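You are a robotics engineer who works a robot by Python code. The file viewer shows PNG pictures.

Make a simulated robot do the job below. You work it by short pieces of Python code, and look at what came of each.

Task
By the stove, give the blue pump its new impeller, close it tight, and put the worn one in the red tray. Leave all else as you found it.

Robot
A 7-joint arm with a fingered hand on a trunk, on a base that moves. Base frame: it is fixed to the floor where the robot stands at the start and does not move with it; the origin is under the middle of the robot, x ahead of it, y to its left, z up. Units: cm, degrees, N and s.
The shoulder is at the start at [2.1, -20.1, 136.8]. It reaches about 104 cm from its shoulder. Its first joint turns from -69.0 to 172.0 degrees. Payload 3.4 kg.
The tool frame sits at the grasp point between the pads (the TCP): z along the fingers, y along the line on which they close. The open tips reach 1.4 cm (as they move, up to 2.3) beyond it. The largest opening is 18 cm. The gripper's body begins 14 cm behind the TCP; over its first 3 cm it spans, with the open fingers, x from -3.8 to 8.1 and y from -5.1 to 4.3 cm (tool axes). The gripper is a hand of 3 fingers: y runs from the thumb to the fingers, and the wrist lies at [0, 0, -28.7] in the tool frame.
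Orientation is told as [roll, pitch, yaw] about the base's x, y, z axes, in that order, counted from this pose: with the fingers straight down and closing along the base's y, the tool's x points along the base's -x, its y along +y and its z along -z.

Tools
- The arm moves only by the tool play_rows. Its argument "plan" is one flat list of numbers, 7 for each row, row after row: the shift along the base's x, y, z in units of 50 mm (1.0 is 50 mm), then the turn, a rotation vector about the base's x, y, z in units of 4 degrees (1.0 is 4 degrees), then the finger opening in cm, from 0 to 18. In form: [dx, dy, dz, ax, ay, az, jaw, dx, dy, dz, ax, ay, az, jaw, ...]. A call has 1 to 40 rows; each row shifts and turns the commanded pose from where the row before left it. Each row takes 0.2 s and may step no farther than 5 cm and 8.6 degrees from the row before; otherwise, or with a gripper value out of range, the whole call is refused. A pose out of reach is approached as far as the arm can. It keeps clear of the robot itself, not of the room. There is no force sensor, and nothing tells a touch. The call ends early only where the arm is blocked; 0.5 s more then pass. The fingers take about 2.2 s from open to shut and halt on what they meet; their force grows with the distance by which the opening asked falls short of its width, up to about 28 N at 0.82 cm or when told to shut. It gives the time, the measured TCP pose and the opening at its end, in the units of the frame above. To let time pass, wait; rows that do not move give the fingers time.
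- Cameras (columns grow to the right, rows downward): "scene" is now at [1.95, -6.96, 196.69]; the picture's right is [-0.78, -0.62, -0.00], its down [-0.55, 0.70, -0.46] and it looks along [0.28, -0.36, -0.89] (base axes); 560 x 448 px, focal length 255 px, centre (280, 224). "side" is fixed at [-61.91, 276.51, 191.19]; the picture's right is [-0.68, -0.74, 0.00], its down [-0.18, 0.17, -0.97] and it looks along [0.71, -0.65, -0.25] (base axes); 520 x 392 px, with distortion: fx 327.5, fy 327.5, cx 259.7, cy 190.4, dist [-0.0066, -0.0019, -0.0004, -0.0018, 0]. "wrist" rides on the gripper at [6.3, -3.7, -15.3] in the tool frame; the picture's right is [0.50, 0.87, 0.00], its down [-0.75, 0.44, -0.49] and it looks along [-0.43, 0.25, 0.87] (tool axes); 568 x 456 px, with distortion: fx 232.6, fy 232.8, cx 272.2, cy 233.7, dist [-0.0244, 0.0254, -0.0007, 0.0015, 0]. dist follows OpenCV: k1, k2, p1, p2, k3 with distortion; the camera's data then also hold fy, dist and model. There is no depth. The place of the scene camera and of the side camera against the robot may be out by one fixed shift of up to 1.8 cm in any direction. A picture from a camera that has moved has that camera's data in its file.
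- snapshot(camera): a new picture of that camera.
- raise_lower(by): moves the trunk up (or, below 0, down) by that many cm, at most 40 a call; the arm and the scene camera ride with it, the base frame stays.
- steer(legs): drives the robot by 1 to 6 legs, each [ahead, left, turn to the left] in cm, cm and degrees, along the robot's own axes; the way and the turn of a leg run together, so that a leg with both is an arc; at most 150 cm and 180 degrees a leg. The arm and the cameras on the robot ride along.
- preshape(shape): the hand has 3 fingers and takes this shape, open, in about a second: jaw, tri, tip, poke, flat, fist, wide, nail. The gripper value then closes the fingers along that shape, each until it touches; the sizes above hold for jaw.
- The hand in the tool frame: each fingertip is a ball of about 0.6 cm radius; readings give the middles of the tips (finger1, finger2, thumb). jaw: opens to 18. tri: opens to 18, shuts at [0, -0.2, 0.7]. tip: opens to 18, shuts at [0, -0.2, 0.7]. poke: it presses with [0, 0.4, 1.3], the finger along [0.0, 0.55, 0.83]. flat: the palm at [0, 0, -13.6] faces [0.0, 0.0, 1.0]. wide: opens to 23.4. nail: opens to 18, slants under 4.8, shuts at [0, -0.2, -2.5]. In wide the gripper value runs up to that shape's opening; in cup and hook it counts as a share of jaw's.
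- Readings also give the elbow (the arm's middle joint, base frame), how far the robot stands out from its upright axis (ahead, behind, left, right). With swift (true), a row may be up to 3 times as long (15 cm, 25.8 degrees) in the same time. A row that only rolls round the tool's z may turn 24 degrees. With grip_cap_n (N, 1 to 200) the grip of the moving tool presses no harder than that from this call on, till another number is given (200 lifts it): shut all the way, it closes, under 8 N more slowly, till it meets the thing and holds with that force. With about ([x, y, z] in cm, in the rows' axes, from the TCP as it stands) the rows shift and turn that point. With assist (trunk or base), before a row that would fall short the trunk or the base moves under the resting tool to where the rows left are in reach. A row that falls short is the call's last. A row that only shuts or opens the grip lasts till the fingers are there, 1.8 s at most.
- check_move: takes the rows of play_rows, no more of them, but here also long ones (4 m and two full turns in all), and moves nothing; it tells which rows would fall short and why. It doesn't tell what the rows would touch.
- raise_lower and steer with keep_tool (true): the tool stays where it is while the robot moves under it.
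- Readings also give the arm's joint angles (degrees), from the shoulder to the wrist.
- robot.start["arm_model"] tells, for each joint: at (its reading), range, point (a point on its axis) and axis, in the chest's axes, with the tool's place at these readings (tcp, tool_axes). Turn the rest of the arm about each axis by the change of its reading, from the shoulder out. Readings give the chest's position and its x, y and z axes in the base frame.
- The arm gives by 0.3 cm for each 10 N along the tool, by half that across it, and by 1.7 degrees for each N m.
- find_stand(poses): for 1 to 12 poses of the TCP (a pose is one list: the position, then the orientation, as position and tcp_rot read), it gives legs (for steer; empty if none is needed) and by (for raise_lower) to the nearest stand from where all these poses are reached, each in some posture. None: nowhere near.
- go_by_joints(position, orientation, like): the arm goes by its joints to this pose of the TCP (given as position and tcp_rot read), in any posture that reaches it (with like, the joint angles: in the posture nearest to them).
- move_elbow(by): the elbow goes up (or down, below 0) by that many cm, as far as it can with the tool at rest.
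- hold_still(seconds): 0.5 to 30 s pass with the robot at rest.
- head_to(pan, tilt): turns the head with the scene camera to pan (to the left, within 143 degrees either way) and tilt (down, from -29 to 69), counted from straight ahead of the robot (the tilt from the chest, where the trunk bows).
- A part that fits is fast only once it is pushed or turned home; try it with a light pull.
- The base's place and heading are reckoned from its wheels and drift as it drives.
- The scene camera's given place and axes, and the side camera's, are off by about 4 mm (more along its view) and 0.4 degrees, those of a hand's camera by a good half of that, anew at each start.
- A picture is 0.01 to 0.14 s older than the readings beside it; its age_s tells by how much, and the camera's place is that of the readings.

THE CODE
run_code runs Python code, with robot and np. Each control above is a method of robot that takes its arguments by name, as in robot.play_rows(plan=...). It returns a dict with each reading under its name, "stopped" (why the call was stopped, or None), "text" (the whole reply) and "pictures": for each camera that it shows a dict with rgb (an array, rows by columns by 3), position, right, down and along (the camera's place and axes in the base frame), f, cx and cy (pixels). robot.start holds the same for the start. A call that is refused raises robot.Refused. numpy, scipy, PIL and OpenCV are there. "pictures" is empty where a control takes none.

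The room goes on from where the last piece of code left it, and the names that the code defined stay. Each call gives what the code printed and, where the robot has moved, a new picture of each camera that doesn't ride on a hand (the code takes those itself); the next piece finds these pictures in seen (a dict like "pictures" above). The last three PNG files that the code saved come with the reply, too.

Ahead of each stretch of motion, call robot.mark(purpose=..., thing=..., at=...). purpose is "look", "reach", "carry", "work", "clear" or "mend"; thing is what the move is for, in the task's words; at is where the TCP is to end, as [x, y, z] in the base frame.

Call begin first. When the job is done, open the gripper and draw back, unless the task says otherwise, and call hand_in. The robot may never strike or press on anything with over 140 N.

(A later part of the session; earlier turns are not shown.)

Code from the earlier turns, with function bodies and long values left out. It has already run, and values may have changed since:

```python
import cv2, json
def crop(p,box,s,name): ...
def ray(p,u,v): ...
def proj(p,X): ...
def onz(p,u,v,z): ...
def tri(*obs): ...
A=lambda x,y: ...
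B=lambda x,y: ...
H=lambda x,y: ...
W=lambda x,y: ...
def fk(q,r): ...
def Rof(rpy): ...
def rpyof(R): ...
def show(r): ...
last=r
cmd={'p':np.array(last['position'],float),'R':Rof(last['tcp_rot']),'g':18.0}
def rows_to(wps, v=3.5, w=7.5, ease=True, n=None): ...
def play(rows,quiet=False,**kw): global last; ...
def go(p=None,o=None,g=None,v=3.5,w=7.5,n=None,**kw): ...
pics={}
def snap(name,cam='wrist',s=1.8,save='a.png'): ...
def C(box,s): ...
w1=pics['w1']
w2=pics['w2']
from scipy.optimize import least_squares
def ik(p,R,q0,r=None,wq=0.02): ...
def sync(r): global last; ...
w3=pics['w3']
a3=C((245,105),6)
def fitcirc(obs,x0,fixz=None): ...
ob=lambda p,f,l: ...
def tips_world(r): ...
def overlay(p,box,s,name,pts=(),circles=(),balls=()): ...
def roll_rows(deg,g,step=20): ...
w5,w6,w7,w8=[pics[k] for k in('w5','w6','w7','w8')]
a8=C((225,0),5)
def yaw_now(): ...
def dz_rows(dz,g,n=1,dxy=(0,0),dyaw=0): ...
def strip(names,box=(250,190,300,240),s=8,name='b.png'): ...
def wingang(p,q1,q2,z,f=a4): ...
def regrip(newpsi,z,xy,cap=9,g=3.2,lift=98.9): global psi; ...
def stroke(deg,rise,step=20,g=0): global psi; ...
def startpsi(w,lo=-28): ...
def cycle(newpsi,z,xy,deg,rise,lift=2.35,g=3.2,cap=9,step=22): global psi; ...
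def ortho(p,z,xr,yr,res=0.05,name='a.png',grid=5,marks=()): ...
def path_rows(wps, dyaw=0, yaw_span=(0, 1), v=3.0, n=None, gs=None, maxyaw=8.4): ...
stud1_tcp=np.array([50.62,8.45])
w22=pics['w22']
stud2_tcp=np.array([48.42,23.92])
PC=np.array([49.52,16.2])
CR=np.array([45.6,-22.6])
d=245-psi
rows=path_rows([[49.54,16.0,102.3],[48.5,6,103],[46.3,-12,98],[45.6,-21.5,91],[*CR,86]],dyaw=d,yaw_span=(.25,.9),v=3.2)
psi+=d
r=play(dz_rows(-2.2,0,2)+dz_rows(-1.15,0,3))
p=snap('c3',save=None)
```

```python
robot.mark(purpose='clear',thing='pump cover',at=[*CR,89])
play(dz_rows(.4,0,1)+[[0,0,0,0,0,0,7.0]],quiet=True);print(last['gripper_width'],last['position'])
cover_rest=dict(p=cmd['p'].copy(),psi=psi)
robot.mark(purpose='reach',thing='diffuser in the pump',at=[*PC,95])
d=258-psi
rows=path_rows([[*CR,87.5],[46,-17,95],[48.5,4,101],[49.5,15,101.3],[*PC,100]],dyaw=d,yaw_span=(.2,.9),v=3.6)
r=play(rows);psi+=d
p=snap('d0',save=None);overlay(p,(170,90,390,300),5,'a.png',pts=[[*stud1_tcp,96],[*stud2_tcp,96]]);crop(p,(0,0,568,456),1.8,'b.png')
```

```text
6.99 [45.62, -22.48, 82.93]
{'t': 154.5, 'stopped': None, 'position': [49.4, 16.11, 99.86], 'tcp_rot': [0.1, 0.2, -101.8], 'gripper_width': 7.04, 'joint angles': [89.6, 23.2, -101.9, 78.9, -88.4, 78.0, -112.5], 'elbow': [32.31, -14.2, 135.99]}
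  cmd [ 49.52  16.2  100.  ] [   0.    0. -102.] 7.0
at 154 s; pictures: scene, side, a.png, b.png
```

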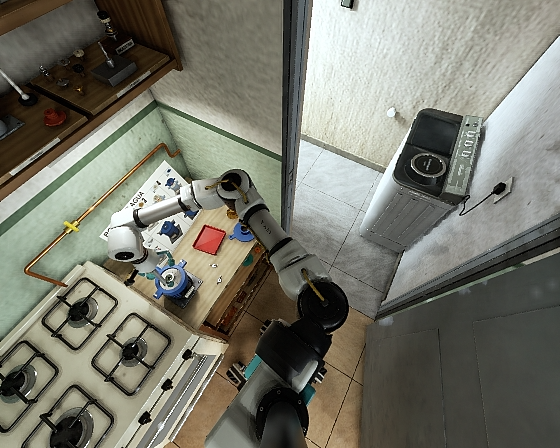

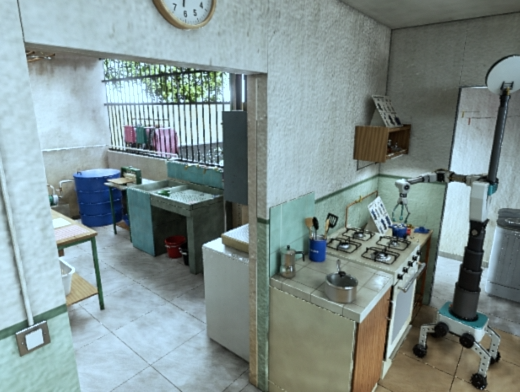

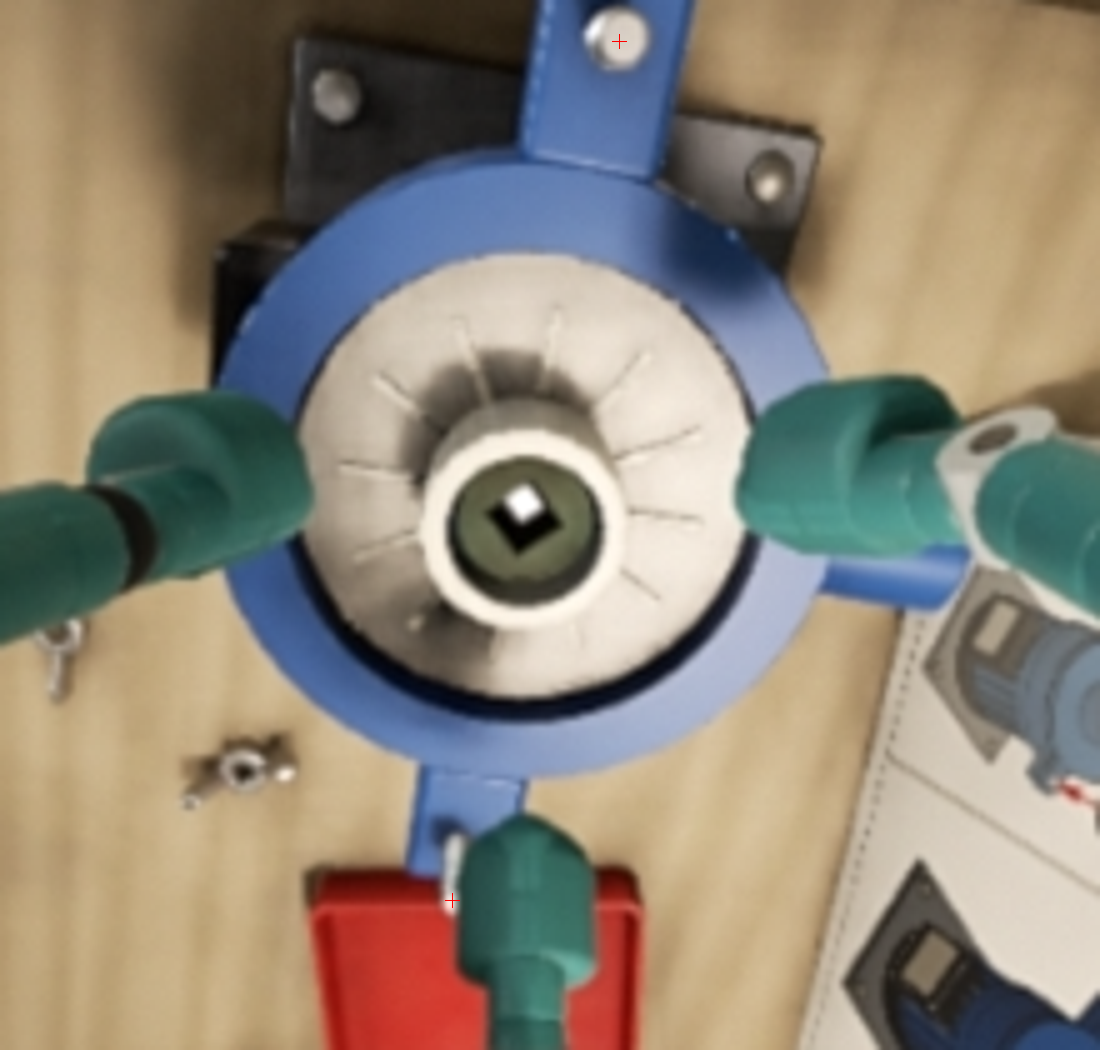

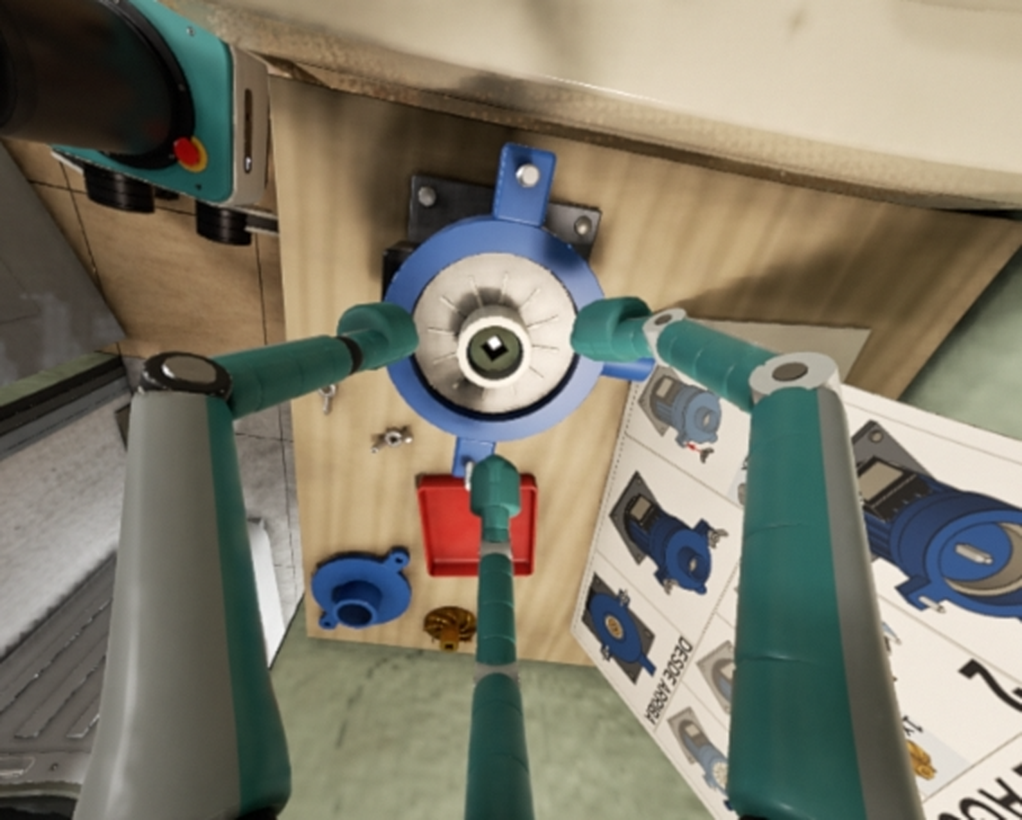

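```python
d0=pics['d0'];f=C((170,90),5)
def fit_on_axis(obs,xy,z0,r0):
    s=least_squares(lambda x:[np.linalg.norm(onz(p,u,v,x[0])[:2]-xy)-x[1] for p,u,v in obs],[z0,r0]);return s.x.round(2),np.std(s.fun).round(3)
rim=ob(d0,f,[(218,385),(290,265),(400,185),(540,160),(700,205),(790,300),(828,375),(822,590),(750,700),(620,768),(540,778),(400,755),(290,680),(225,570)])
rin=ob(d0,f,[(300,560),(345,645),(440,705),(525,721),(620,703),(710,635),(757,540),(750,410),(690,305),(540,250),(380,295),(300,410)])
plate=ob(d0,f,[(305,545),(350,625),(440,682),(525,697),(620,678),(700,615),(742,535)])
col=ob(d0,f,[(420,530),(445,462),(523,428),(600,462),(627,530),(598,600),(523,630),(450,600)])
colb=ob(d0,f,[(432,450),(470,410),(523,396),(575,410),(612,450)])
hub=ob(d0,f,[(455,520),(480,470),(523,457),(570,475),(593,520),(570,567),(523,580),(478,565)])
c=fitcirc(rim,[49.5,16.2,94,6],94.0);print('rim',c,fit_on_axis(rim,PC,94,6))
for n,o in dict(rin=rin,plate=plate,col=col,colb=colb,hub=hub).items(): print(n,fit_on_axis(o,c[0][:2],94,2))
print('stud2',onz(d0,*f(621,39),96))
# shaft tip seen in several pictures
f4=C((140,70),4)
print('shaft',tri((d0,*f(522,502)),(pics['w29'],*f4(533,469)),(pics['c0'],*f4(533,539)),(w22,400/1.8-.22,194/1.8-.22),(w8,*a8(514,570)),(w3,*a3(548,403))))
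sq=[onz(d0,*f(*q),94.2) for q in((487,513),(529,480),(563,521),(521,554))]
print(np.round(sq,2),[round(np.degrees(np.arctan2(*(sq[(i+1)%4]-sq[i])[1::-1]))%90,1) for i in range(4)])
```

```text
rim (array([49.65, 16.23, 94.  ,  6.02]), np.float64(0.054)) (array([94.04,  6.01]), np.float64(0.105))
rin (array([93.82,  4.6 ]), np.float64(0.064))
plate (array([93.12,  4.47]), np.float64(0.065))
col (array([95.17,  1.89]), np.float64(0.057))
colb (array([93.11,  1.97]), np.float64(0.057))
hub (array([94.49,  1.24]), np.float64(0.054))
stud2 [48.43309267 23.95953153 96.        ]
shaft (array([49.48, 16.2 , 93.85]), [0.13, 0.12, 0.16, 0.12, 0.12, 0.18])
[[48.92 16.04 94.2 ]
 [49.47 16.89 94.2 ]
 [50.33 16.34 94.2 ]
 [49.79 15.46 94.2 ]] [np.float64(57.4), np.float64(57.4), np.float64(58.2), np.float64(56.4)]
at 154 s; pictures: none, as the robot has not moved
```

```python
PC=np.array([49.55,16.18])
play(path_rows([[*PC,94.9]],v=1.6,gs=([0,.6,1],[7,5.4,5.4])),quiet=True)
r=play([[0,0,0,0,0,0,0],[0,0,0,0,0,0,0]],grip_cap_n=14);print(r['fingertips'])
diff_grip=dict(p=cmd['p'].copy(),psi=psi,r=r)
snap('d1',save=None)
robot.mark(purpose='carry',thing='diffuser',at=[42.8,-8.5,82.5])
r=play(dz_rows(1.0,0,3)+dz_rows(2.0,0,2));print(r['fingertips'])
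p=snap('d2',save=None);strip(['d1','d2'],box=(190,110,370,300),s=4,name='a.png')
```

```text
{'t': 158.0, 'stopped': None, 'position': [49.47, 16.24, 94.66], 'tcp_rot': [0.1, 0.2, -101.8], 'gripper_width': 3.43, 'joint angles': [85.4, 22.0, -103.3, 76.2, -91.0, 74.3, -113.2], 'elbow': [32.1, -13.6, 133.46]}
  cmd [49.55 16.18 94.9 ] [   0.    0. -102.] 0
[[1.81, 0.99, 0.57], [-1.9, 1.25, 0.7], [-0.05, -2.19, 0.75]]
{'t': 159.5, 'stopped': None, 'position': [49.45, 16.36, 97.84], 'tcp_rot': [0.1, 0.2, -101.8], 'gripper_width': 3.45, 'joint angles': [87.7, 22.7, -102.1, 77.8, -89.7, 76.7, -112.8], 'elbow': [32.24, -13.9, 134.76]}
  cmd [49.55 16.18 97.9 ] [   0.    0. -102.] 0
[[1.76, 1.13, 0.6], [-2.0, 1.09, 0.73], [-0.05, -2.19, 0.75]]
at 160 s; pictures: scene, side, a.png
```

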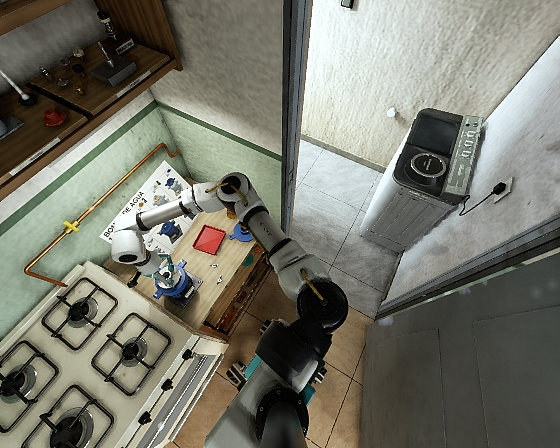

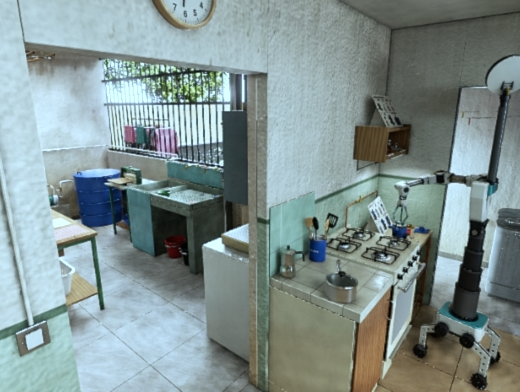

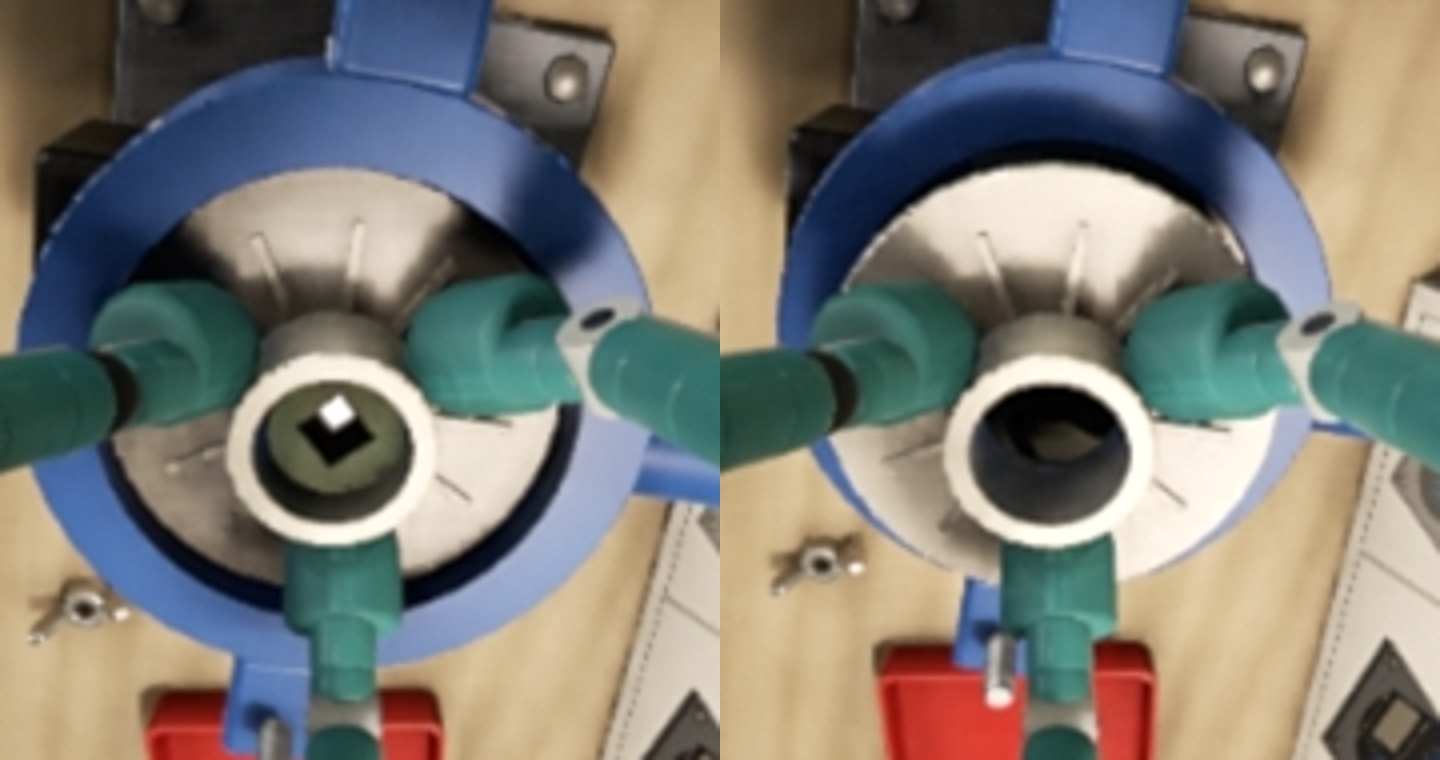

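```python
DR=np.array([42.8,-8.8])
rows=path_rows([[49.55,16.0,100.3],[48,9,101],[44,-4,98.5],[42.9,-8.5,92],[*DR,84.2]],v=3.3)
r=play(rows+dz_rows(-1.7,0,3));print(r['fingertips'])
p=snap('d3',save='a.png')
```

```text
{'t': 163.4, 'stopped': None, 'position': [42.89, -8.66, 82.31], 'tcp_rot': [0.0, -0.1, -101.7], 'gripper_width': 3.5, 'joint angles': [76.7, 51.1, -109.8, 86.5, -98.0, 59.7, -129.0], 'elbow': [21.33, -30.12, 129.76]}
  cmd [42.8 -8.8 82.5] [   0.    0. -102.] 0
[[1.73, 0.98, 0.67], [-1.98, 1.17, 0.77], [0.03, -2.15, 0.59]]
at 163 s; pictures: scene, side, a.png
```

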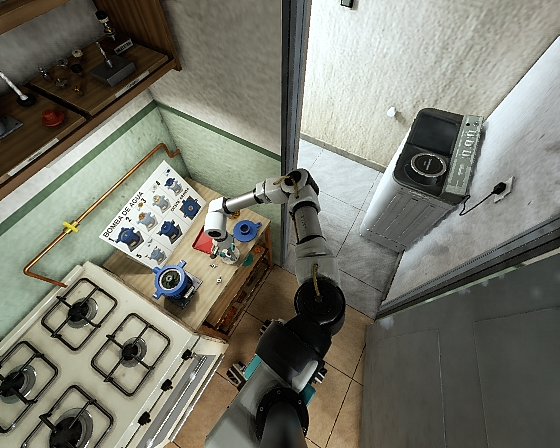

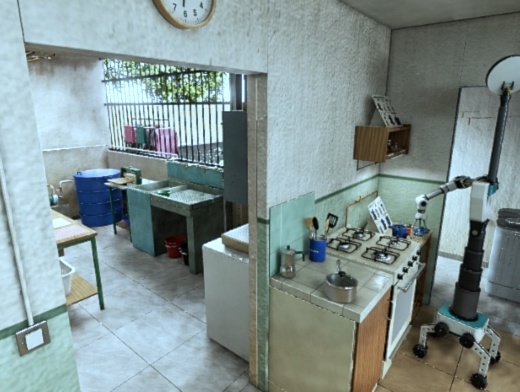

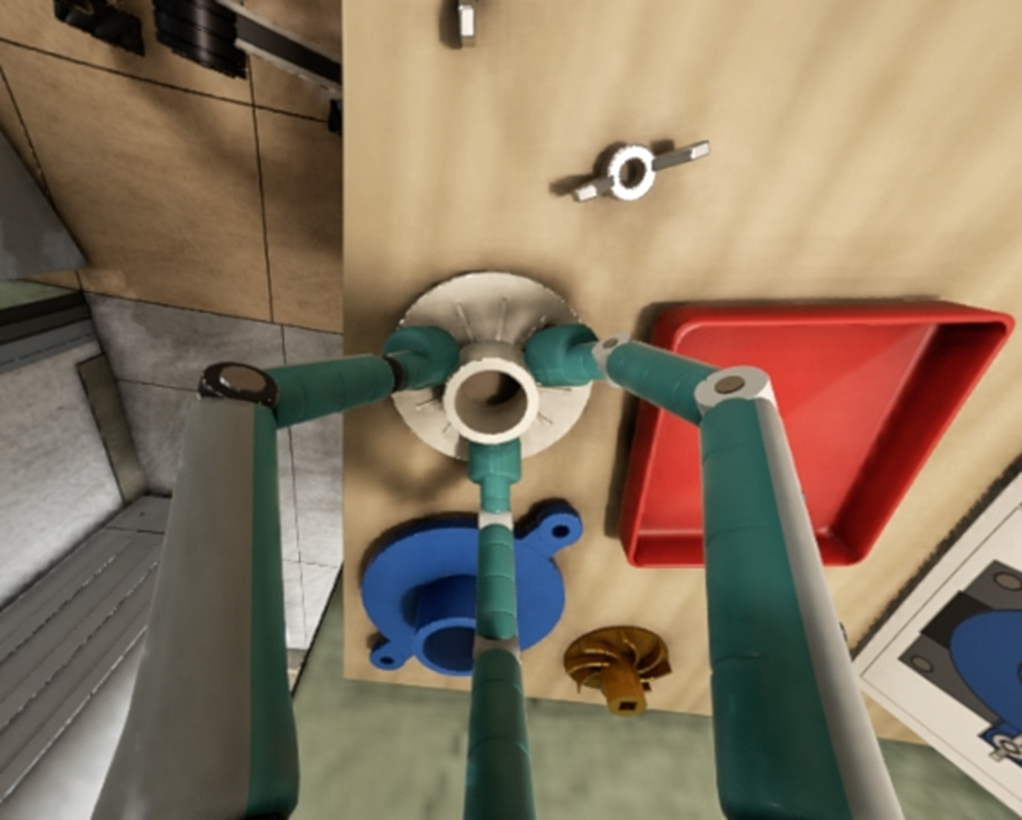

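```python
r=play(dz_rows(-.55,0,2));print(r['fingertips'])
p=snap('d4',save=None);strip(['d3','d4'],box=(200,130,350,280),s=4,name='a.png')
```

```text
{'t': 164.0, 'stopped': None, 'position': [42.84, -8.67, 82.06], 'tcp_rot': [0.0, 0.0, -101.6], 'gripper_width': 3.53, 'joint angles': [76.4, 51.0, -109.8, 86.1, -98.1, 59.3, -129.2], 'elbow': [21.21, -30.1, 129.53]}
  cmd [42.8  -8.8  81.95] [   0.    0. -102.] 0
[[1.73, 0.98, 0.67], [-1.87, 1.25, 0.61], [0.03, -2.15, 0.59]]
at 164 s; pictures: scene, side, a.png
```

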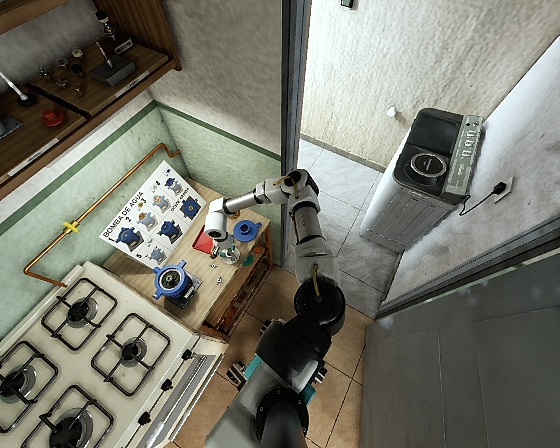

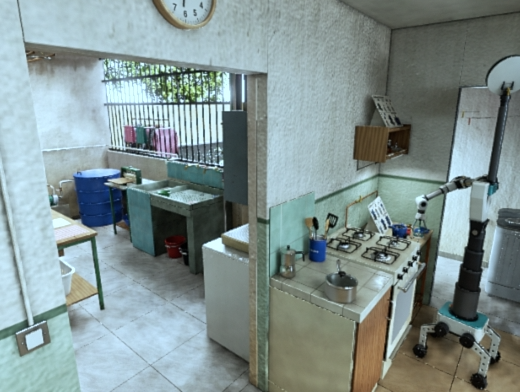

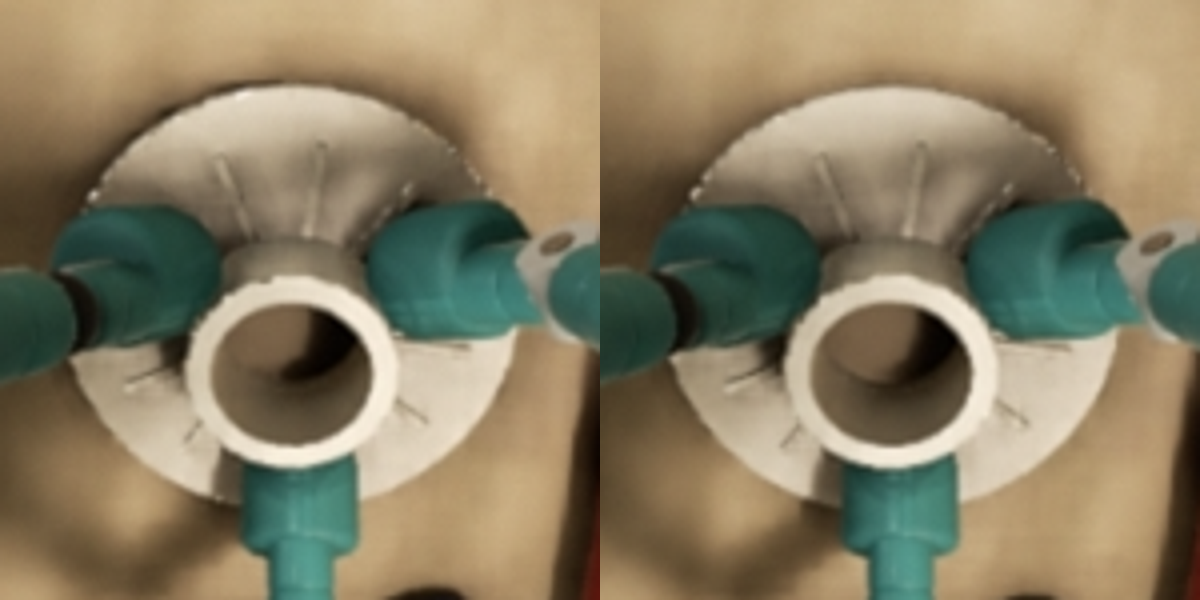

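```python
robot.mark(purpose='clear',thing='diffuser',at=[*DR,87])
play(dz_rows(.15,0,1)+[[0,0,0,0,0,0,5.2]],quiet=True);print(last['gripper_width'],last['position'])
diff_rest=dict(p=cmd['p'].copy(),psi=psi)
snap('d5',save=None)
robot.mark(purpose='reach',thing='worn impeller',at=[*PC,94.3])
rows=path_rows([[*DR,86],[43.5,-6,95],[47,6,100],[49.4,15.3,100],[*PC,98]],v=3.5,gs=([0,.5,1],[5.2,5.2,4.4]))
r=play(rows)
p=snap('i0',save=None);overlay(p,(180,100,370,290),5.5,'a.png',pts=[[*PC,94.3]]);crop(p,(0,0,568,456),1.8,'b.png')
```

```text
5.16 [42.69, -8.82, 82.04]
{'t': 168.7, 'stopped': None, 'position': [49.52, 16.29, 97.85], 'tcp_rot': [-0.2, -0.1, -101.7], 'gripper_width': 4.36, 'joint angles': [88.2, 22.5, -102.2, 77.5, -89.2, 77.1, -113.0], 'elbow': [32.48, -13.66, 134.86]}
  cmd [49.55 16.18 98.  ] [   0.    0. -102.] 4.4
at 169 s; pictures: scene, side, a.png, b.png
```

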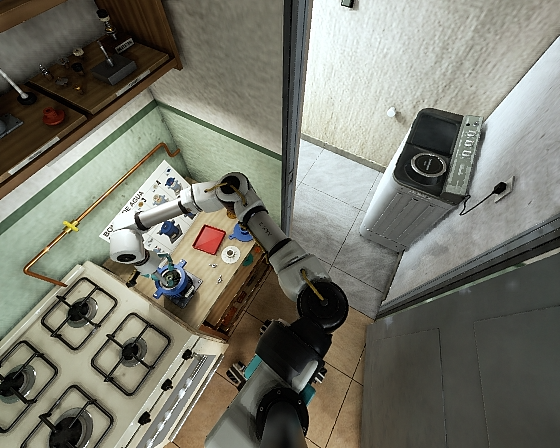

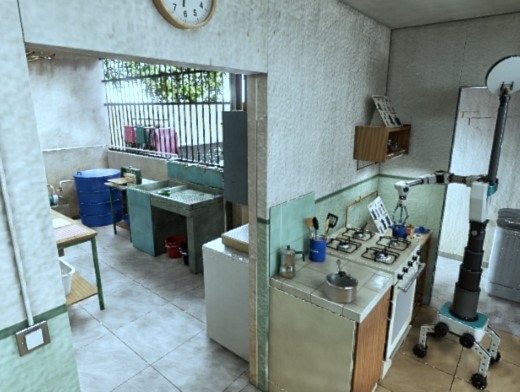

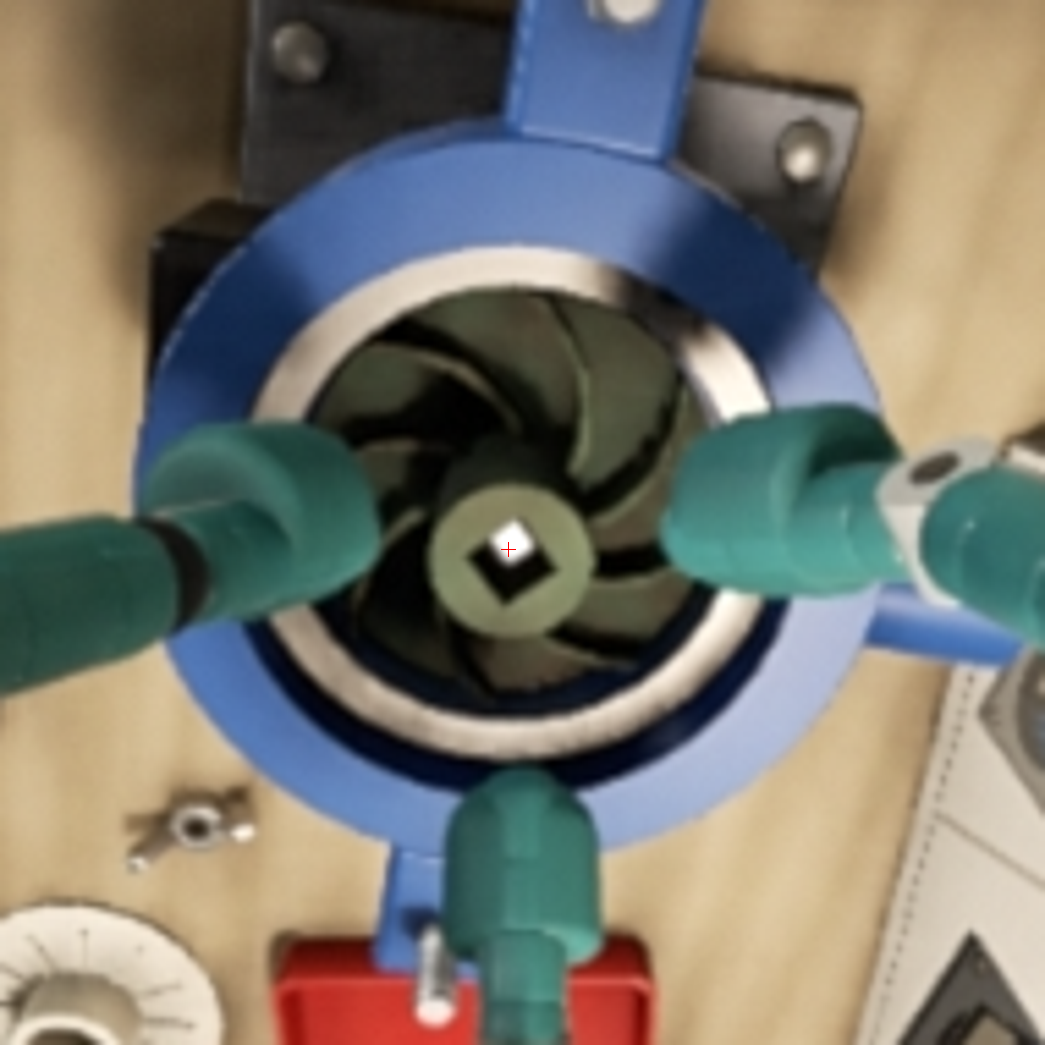

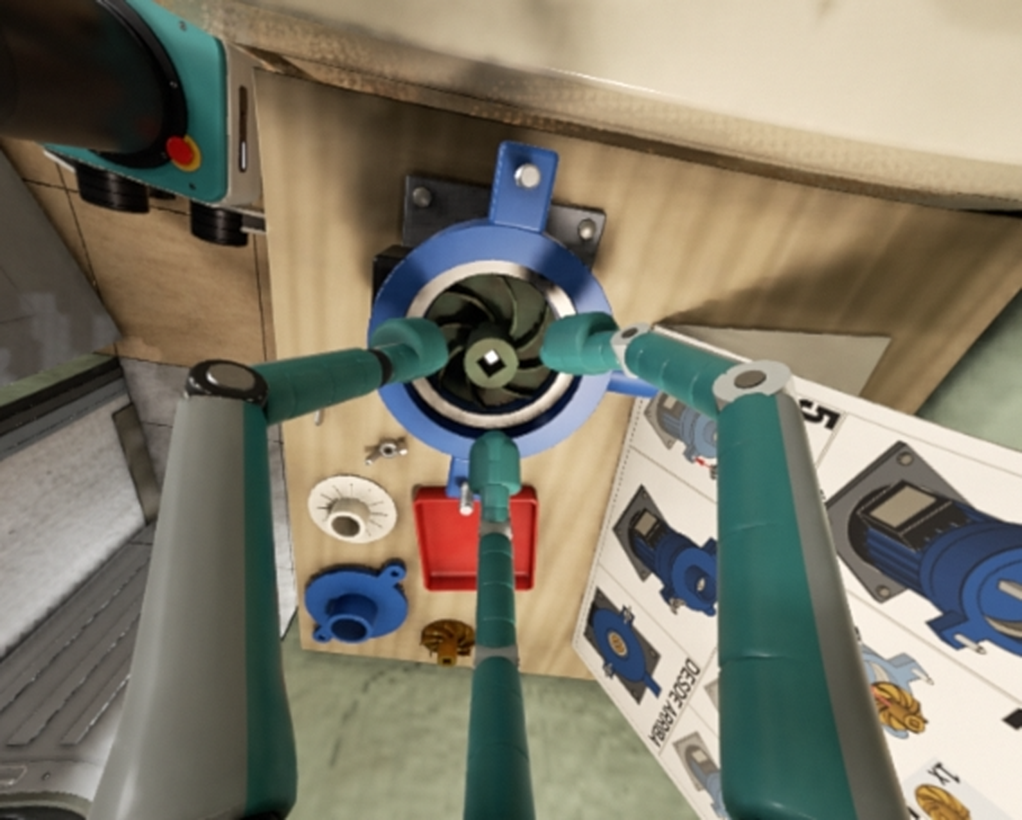

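```python
i0=pics['i0'];f=C((180,100),5.5)
hub=ob(i0,f,[(428,560),(450,507),(512,482),(570,505),(596,560),(572,617),(512,638),(452,617)])
print(fit_on_axis(hub,np.array([49.58,16.22]),94,1.2),fitcirc(hub,[49.5,16.2,94.4,1.2],94.4))
sq=[onz(i0,*f(*q),94.4) for q in((465,556),(514,517),(558,565),(506,607))]
print(np.round(sq,2),[round(np.degrees(np.arctan2(*(sq[(i+1)%4]-sq[i])[1::-1]))%90,1) for i in range(4)])
ring=ob(i0,f,[(305,420),(380,325),(515,285),(650,330),(712,420),(710,595),(640,680),(515,717),(380,675),(315,605)])
print('ring',fit_on_axis(ring,np.array([49.58,16.22]),92.7,3.8))
crop(pics['d3'],(305,340,385,405),12,'a.png')
crop(pics['w3'],(40,135,105,195),12,'b.png')
crop(pics['w8'],(165,305,225,355),14,'c.png')
```

```text
(array([94.95,  1.28]), np.float64(0.013)) (array([49.65, 16.01, 94.4 ,  1.32]), np.float64(0.013))
[[48.92 15.9  94.4 ]
 [49.44 16.75 94.4 ]
 [50.35 16.21 94.4 ]
 [49.8  15.28 94.4 ]] [np.float64(58.2), np.float64(59.6), np.float64(59.6), np.float64(54.8)]
ring (array([93.02,  3.7 ]), np.float64(0.044))
at 169 s; pictures: a.png, b.png, c.png
```

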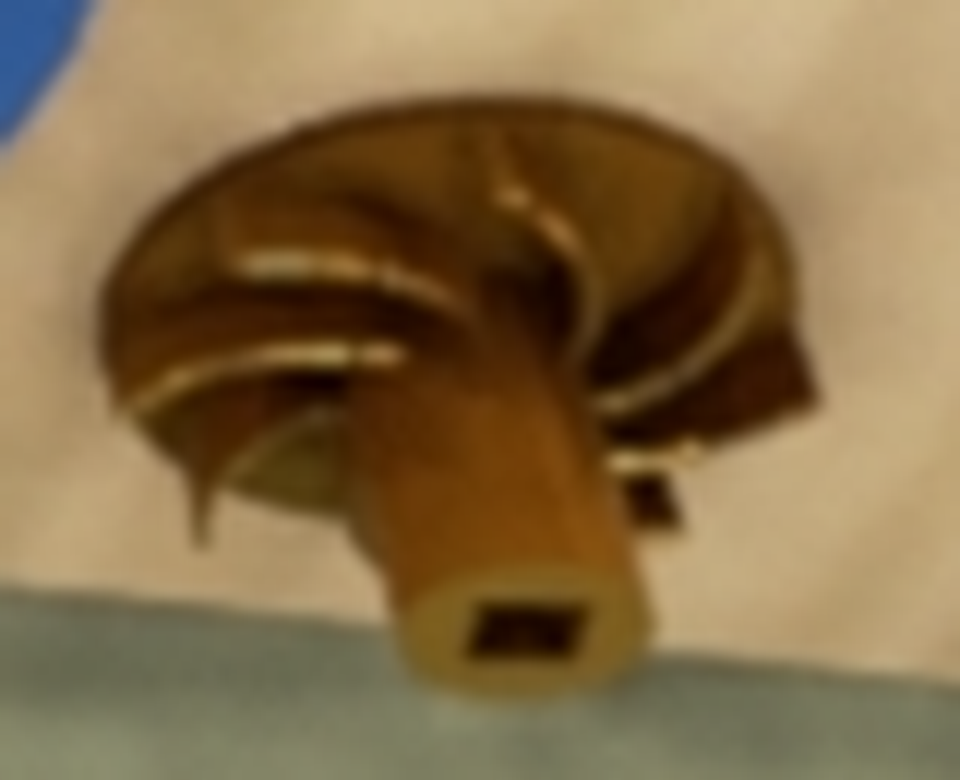

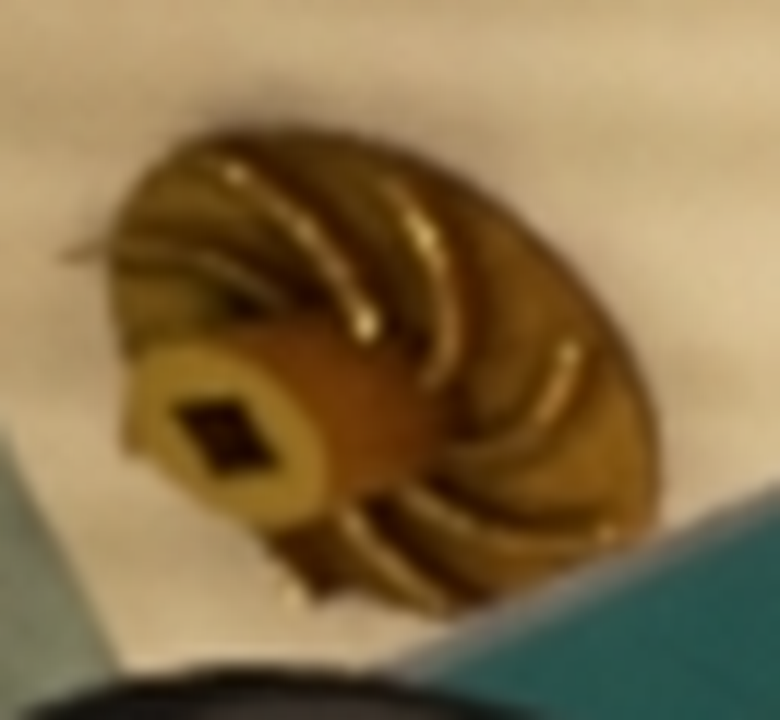

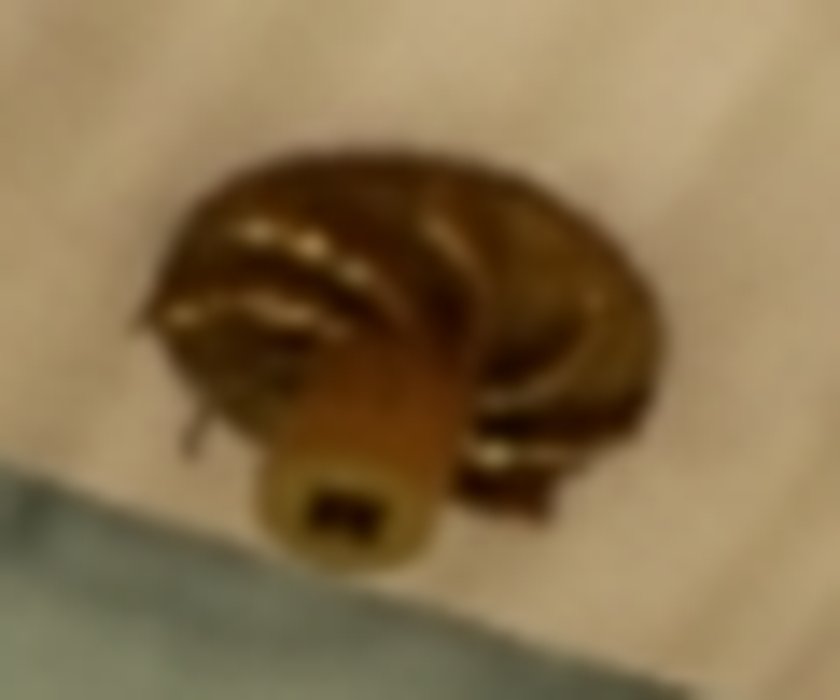

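```python
d3=pics['d3'];fa=C((305,340),12);fb=C((40,135),12);fc=C((165,305),14);fd=C((45,135),12)
top=tri((d3,*fa(527,630)),(w3,*fb(226,437)),(w8,*fc(347,513)),(w2,*fd(247,458)));print('new top',top)
print('vane tip',tri((d3,*fa(820,402)),(w8,*fc(548,517))))
for p_,f_,qs in ((d3,fa,((482,603),(592,605),(572,658),(465,657))),(w3,fb,((172,405),(240,402),(282,468),(214,472))),(w2,fd,((192,420),(262,418),(303,497),(232,497)))):
    sq=[onz(p_,*f_(*q),top[0][2]) for q in qs]
    print([round(np.degrees(np.arctan2(*(sq[(i+1)%4]-sq[i])[1::-1]))%90,1) for i in range(4)])
print('disc',fitcirc(ob(d3,fa,[(100,340),(150,225),(300,130),(500,97),(680,140),(780,230),(800,310),(130,430)])+ob(w3,fb,[(110,270),(160,160),(290,127),(470,200),(610,340),(662,480)]),[58,-27,80.2,3.5]))
PC=np.array([49.55,16.17])
play(path_rows([[*PC,94.5]],v=1.5,gs=([0,1],[4.2,4.0])),quiet=True)
r=play([[0,0,0,0,0,0,0],[0,0,0,0,0,0,0]],grip_cap_n=12);print(r['fingertips'])
imp_grip=dict(p=cmd['p'].copy(),psi=psi,r=r)
snap('i1',save=None)
robot.mark(purpose='carry',thing='worn impeller',at=[56.2,-7.7,84])
r=play(dz_rows(1.2,0,3));print(r['fingertips'])
p=snap('i2',save=None);strip(['i1','i2'],box=(200,120,360,290),s=4,name='a.png')
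```

```text
new top (array([ 57.9 , -26.53,  83.43]), [0.02, 0.02, 0.05, 0.05])
vane tip (array([ 60.23, -24.63,  82.71]), [0.77, 0.77])
[np.float64(17.1), np.float64(16.5), np.float64(18.1), np.float64(17.3)]
[np.float64(11.2), np.float64(17.8), np.float64(11.9), np.float64(16.3)]
[np.float64(16.7), np.float64(18.4), np.float64(15.0), np.float64(17.5)]
disc (array([ 58.03, -26.71,  80.26,   3.68]), np.float64(0.065))
{'t': 171.7, 'stopped': None, 'position': [49.43, 16.25, 94.29], 'tcp_rot': [0.0, -0.1, -101.5], 'gripper_width': 2.22, 'joint angles': [85.9, 21.7, -104.4, 75.8, -90.2, 73.7, -113.5], 'elbow': [32.2, -13.26, 133.42]}
  cmd [49.55 16.17 94.5 ] [   0.    0. -102.] 0
[[1.34, 0.82, 0.68], [-1.4, 0.8, 0.62], [0.03, -1.6, 0.56]]
{'t': 172.8, 'stopped': None, 'position': [49.66, 16.11, 95.44], 'tcp_rot': [0.0, -0.1, -101.5], 'gripper_width': 2.22, 'joint angles': [86.9, 22.1, -104.0, 76.7, -89.7, 74.6, -113.2], 'elbow': [32.41, -13.61, 134.37]}
  cmd [49.55 16.17 95.7 ] [   0.    0. -102.] 0
[[1.34, 0.82, 0.68], [-1.39, 0.85, 0.71], [0.03, -1.6, 0.56]]
at 173 s; pictures: scene, side, a.png
```

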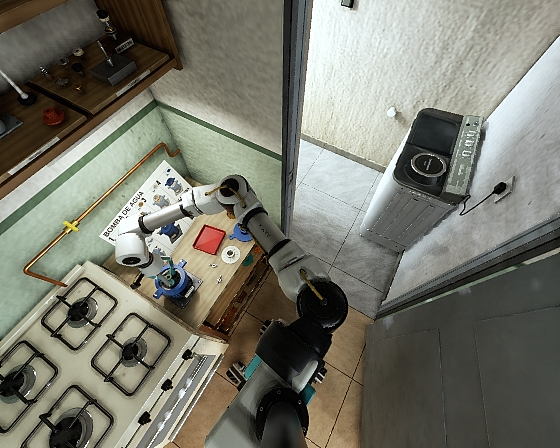

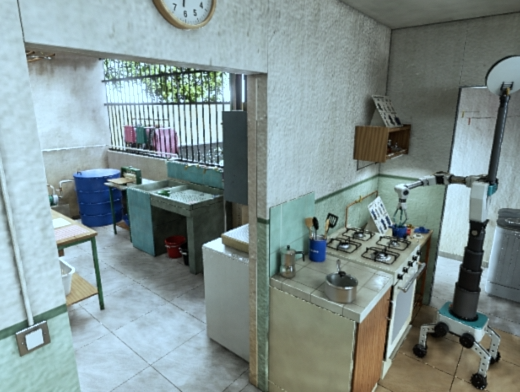

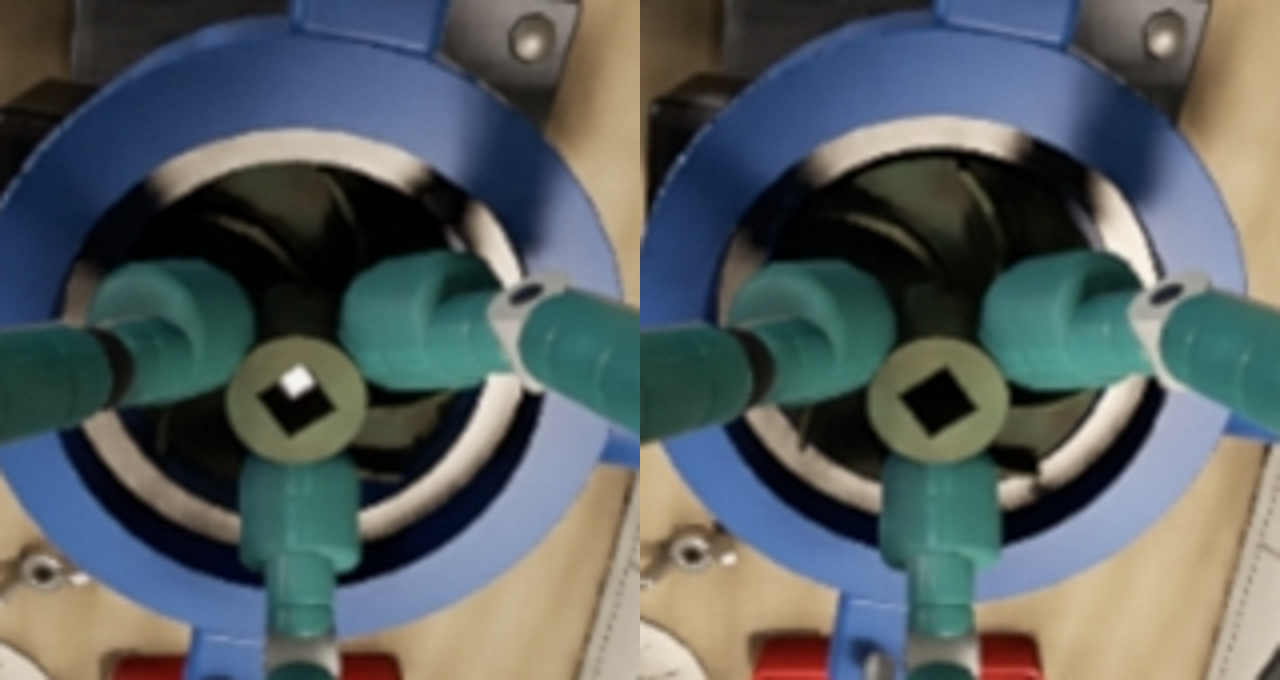

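```python
T4=np.array([onz(w1,x/1.8-.22,y/1.8-.22,81.75) for x,y in((361,337),(495,358),(474,460),(356,445))]);TC=T4.mean(0)[:2];print(T4.round(1),TC)
play(dz_rows(2.4,0,3),quiet=True)
d=245-psi
rows=path_rows([[49.55,16.1,100.8],[50.5,10,101.3],[54.5,-3,97],[TC[0],TC[1]+.2,90],[*TC,85]],dyaw=d,yaw_span=(.2,.8),v=3.3)
r=play(rows+dz_rows(-1.5,0,3));psi+=d;print(r['fingertips'])
p=snap('i3',save='a.png')
```

```text
[[ 52.5 -15.7  81.8]
 [ 48.   -3.8  81.8]
 [ 59.3   0.1  81.8]
 [ 64.  -11.7  81.8]] [55.95777711 -7.77566813]
{'t': 177.7, 'stopped': None, 'position': [55.88, -7.73, 83.33], 'tcp_rot': [0.2, -0.1, -114.6], 'gripper_width': 2.22, 'joint angles': [74.9, 36.7, -103.1, 57.5, -89.2, 64.6, -132.9], 'elbow': [26.97, -22.37, 127.92]}
  cmd [55.96 -7.78 83.5 ] [   0.    0. -115.] 0
[[1.31, 0.64, 0.71], [-1.46, 0.84, 0.65], [0.03, -1.58, 0.77]]
at 178 s; pictures: scene, side, a.png
```

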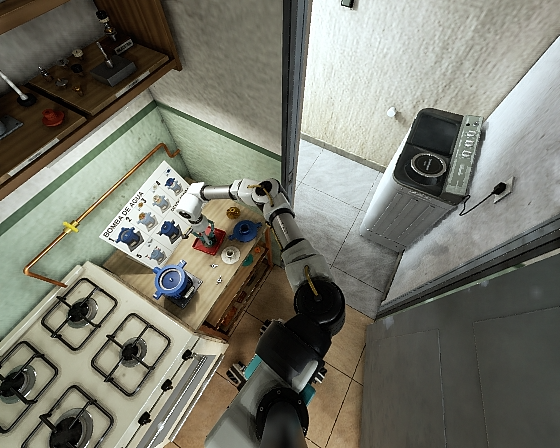

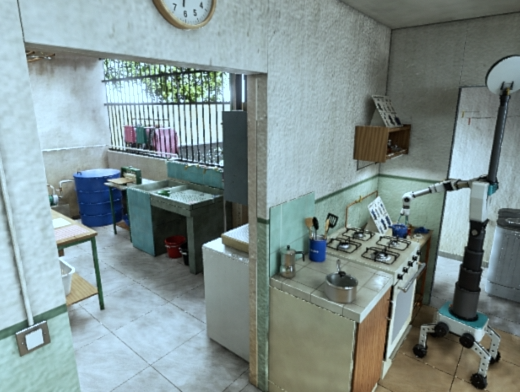

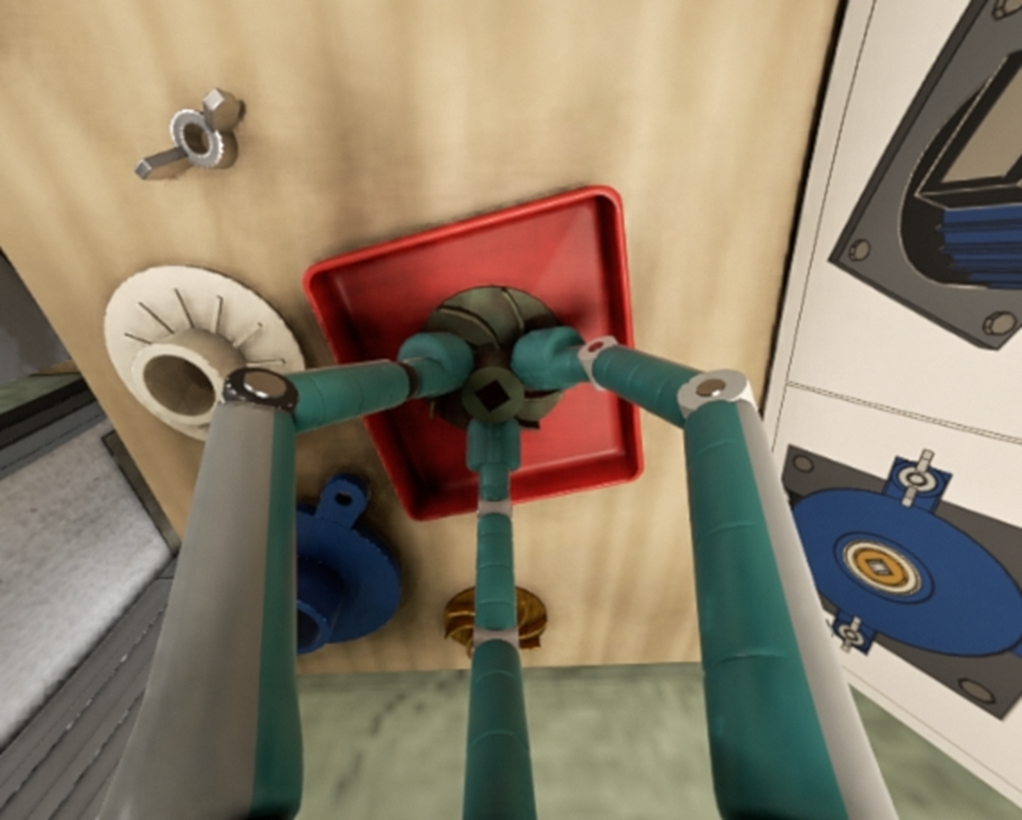

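```python
i3=pics['i3'];c2=pics['c2']
ex=np.array([np.cos(np.radians(8)),np.sin(np.radians(8)),0]);ey=np.array([-ex[1],ex[0],0])
I=np.array([57.95,-26.6,0])
def wallpatch(p,dist,srange,zr,res=.15):
    s,z=np.meshgrid(np.arange(*srange,res),np.arange(zr[1],zr[0],-res))
    X=I-dist*ey+s[...,None]*ex+z[...,None]*np.array([0,0,1.])
    uv=proj(p,X.reshape(-1,3)).reshape(*s.shape,2).astype(np.float32)
    im=cv2.remap(p['rgb'],uv[...,0],uv[...,1],cv2.INTER_LINEAR).astype(np.float32)
    return im
for dist in np.arange(5.5,11,.5):
    out=[]
    for pa,pb,sr,zr in((c2,i3,(-8,-2),(82,90)),(c2,d3,(-5,1),(82,89))):
        a_=wallpatch(pa,dist,sr,zr).mean(2);b_=wallpatch(pb,dist,sr,zr).mean(2)
        a_=cv2.GaussianBlur(a_,(0,0),1)-cv2.GaussianBlur(a_,(0,0),7);b_=cv2.GaussianBlur(b_,(0,0),1)-cv2.GaussianBlur(b_,(0,0),7)
        out.append(round(float(np.corrcoef(a_.ravel(),b_.ravel())[0,1]),2))
    print(dist,out)
E=onz(i3,600/1.8,664/1.8,80);print('table edge',E,(E-I)@ey)
# knuckle of the thumb in the tool frame
for k,qs in (('i3',((262,385),(226,385),(130,800))),('i0',((230,380),(190,380),(95,800)))):
    p=pics[k];Rr=Rof(p['rpy'])
    for q in qs:
        o,dv=ray(p,q[0]/1.8,q[1]/1.8);o=(o-p['tcp'])@Rr;dv=dv@Rr
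        print(k,q,[(o+dv*(x-o[0])/dv[0]).round(1) for x in(0,1.0)])
crop(seen['scene'],(165,165,305,275),7,'a.png');crop(seen['side'],(385,165,485,255),9,'b.png')
```

```text
5.5 [0.1, 0.08]
6.0 [0.11, 0.08]
6.5 [0.12, 0.07]
7.0 [0.12, 0.07]
7.5 [0.1, 0.05]
8.0 [0.08, 0.03]
8.5 [0.07, 0.01]
9.0 [0.05, -0.01]
9.5 [0.02, -0.04]
10.0 [-0.03, -0.05]
10.5 [-0.06, -0.02]
table edge [ 66.79637895 -32.123891    80.        ] -6.701310864752121
i3 (262, 385) [array([ 0. , -6.2, -6.5]), array([ 1. , -5.8, -7.9])]
i3 (226, 385) [array([ 0. , -6.8, -7. ]), array([ 1. , -6.3, -8.4])]
i3 (130, 800) [array([  0. ,  -4. , -13.7]), array([  1. ,  -3.9, -14. ])]
i0 (230, 380) [array([ 0. , -6.8, -6.8]), array([ 1. , -6.3, -8.1])]
i0 (190, 380) [array([ 0. , -7.3, -7.3]), array([ 1. , -6.7, -8.6])]
i0 (95, 800) [array([  0. ,  -4.3, -13.6]), array([  1. ,  -4.2, -13.9])]
at 178 s; pictures: a.png, b.png
```

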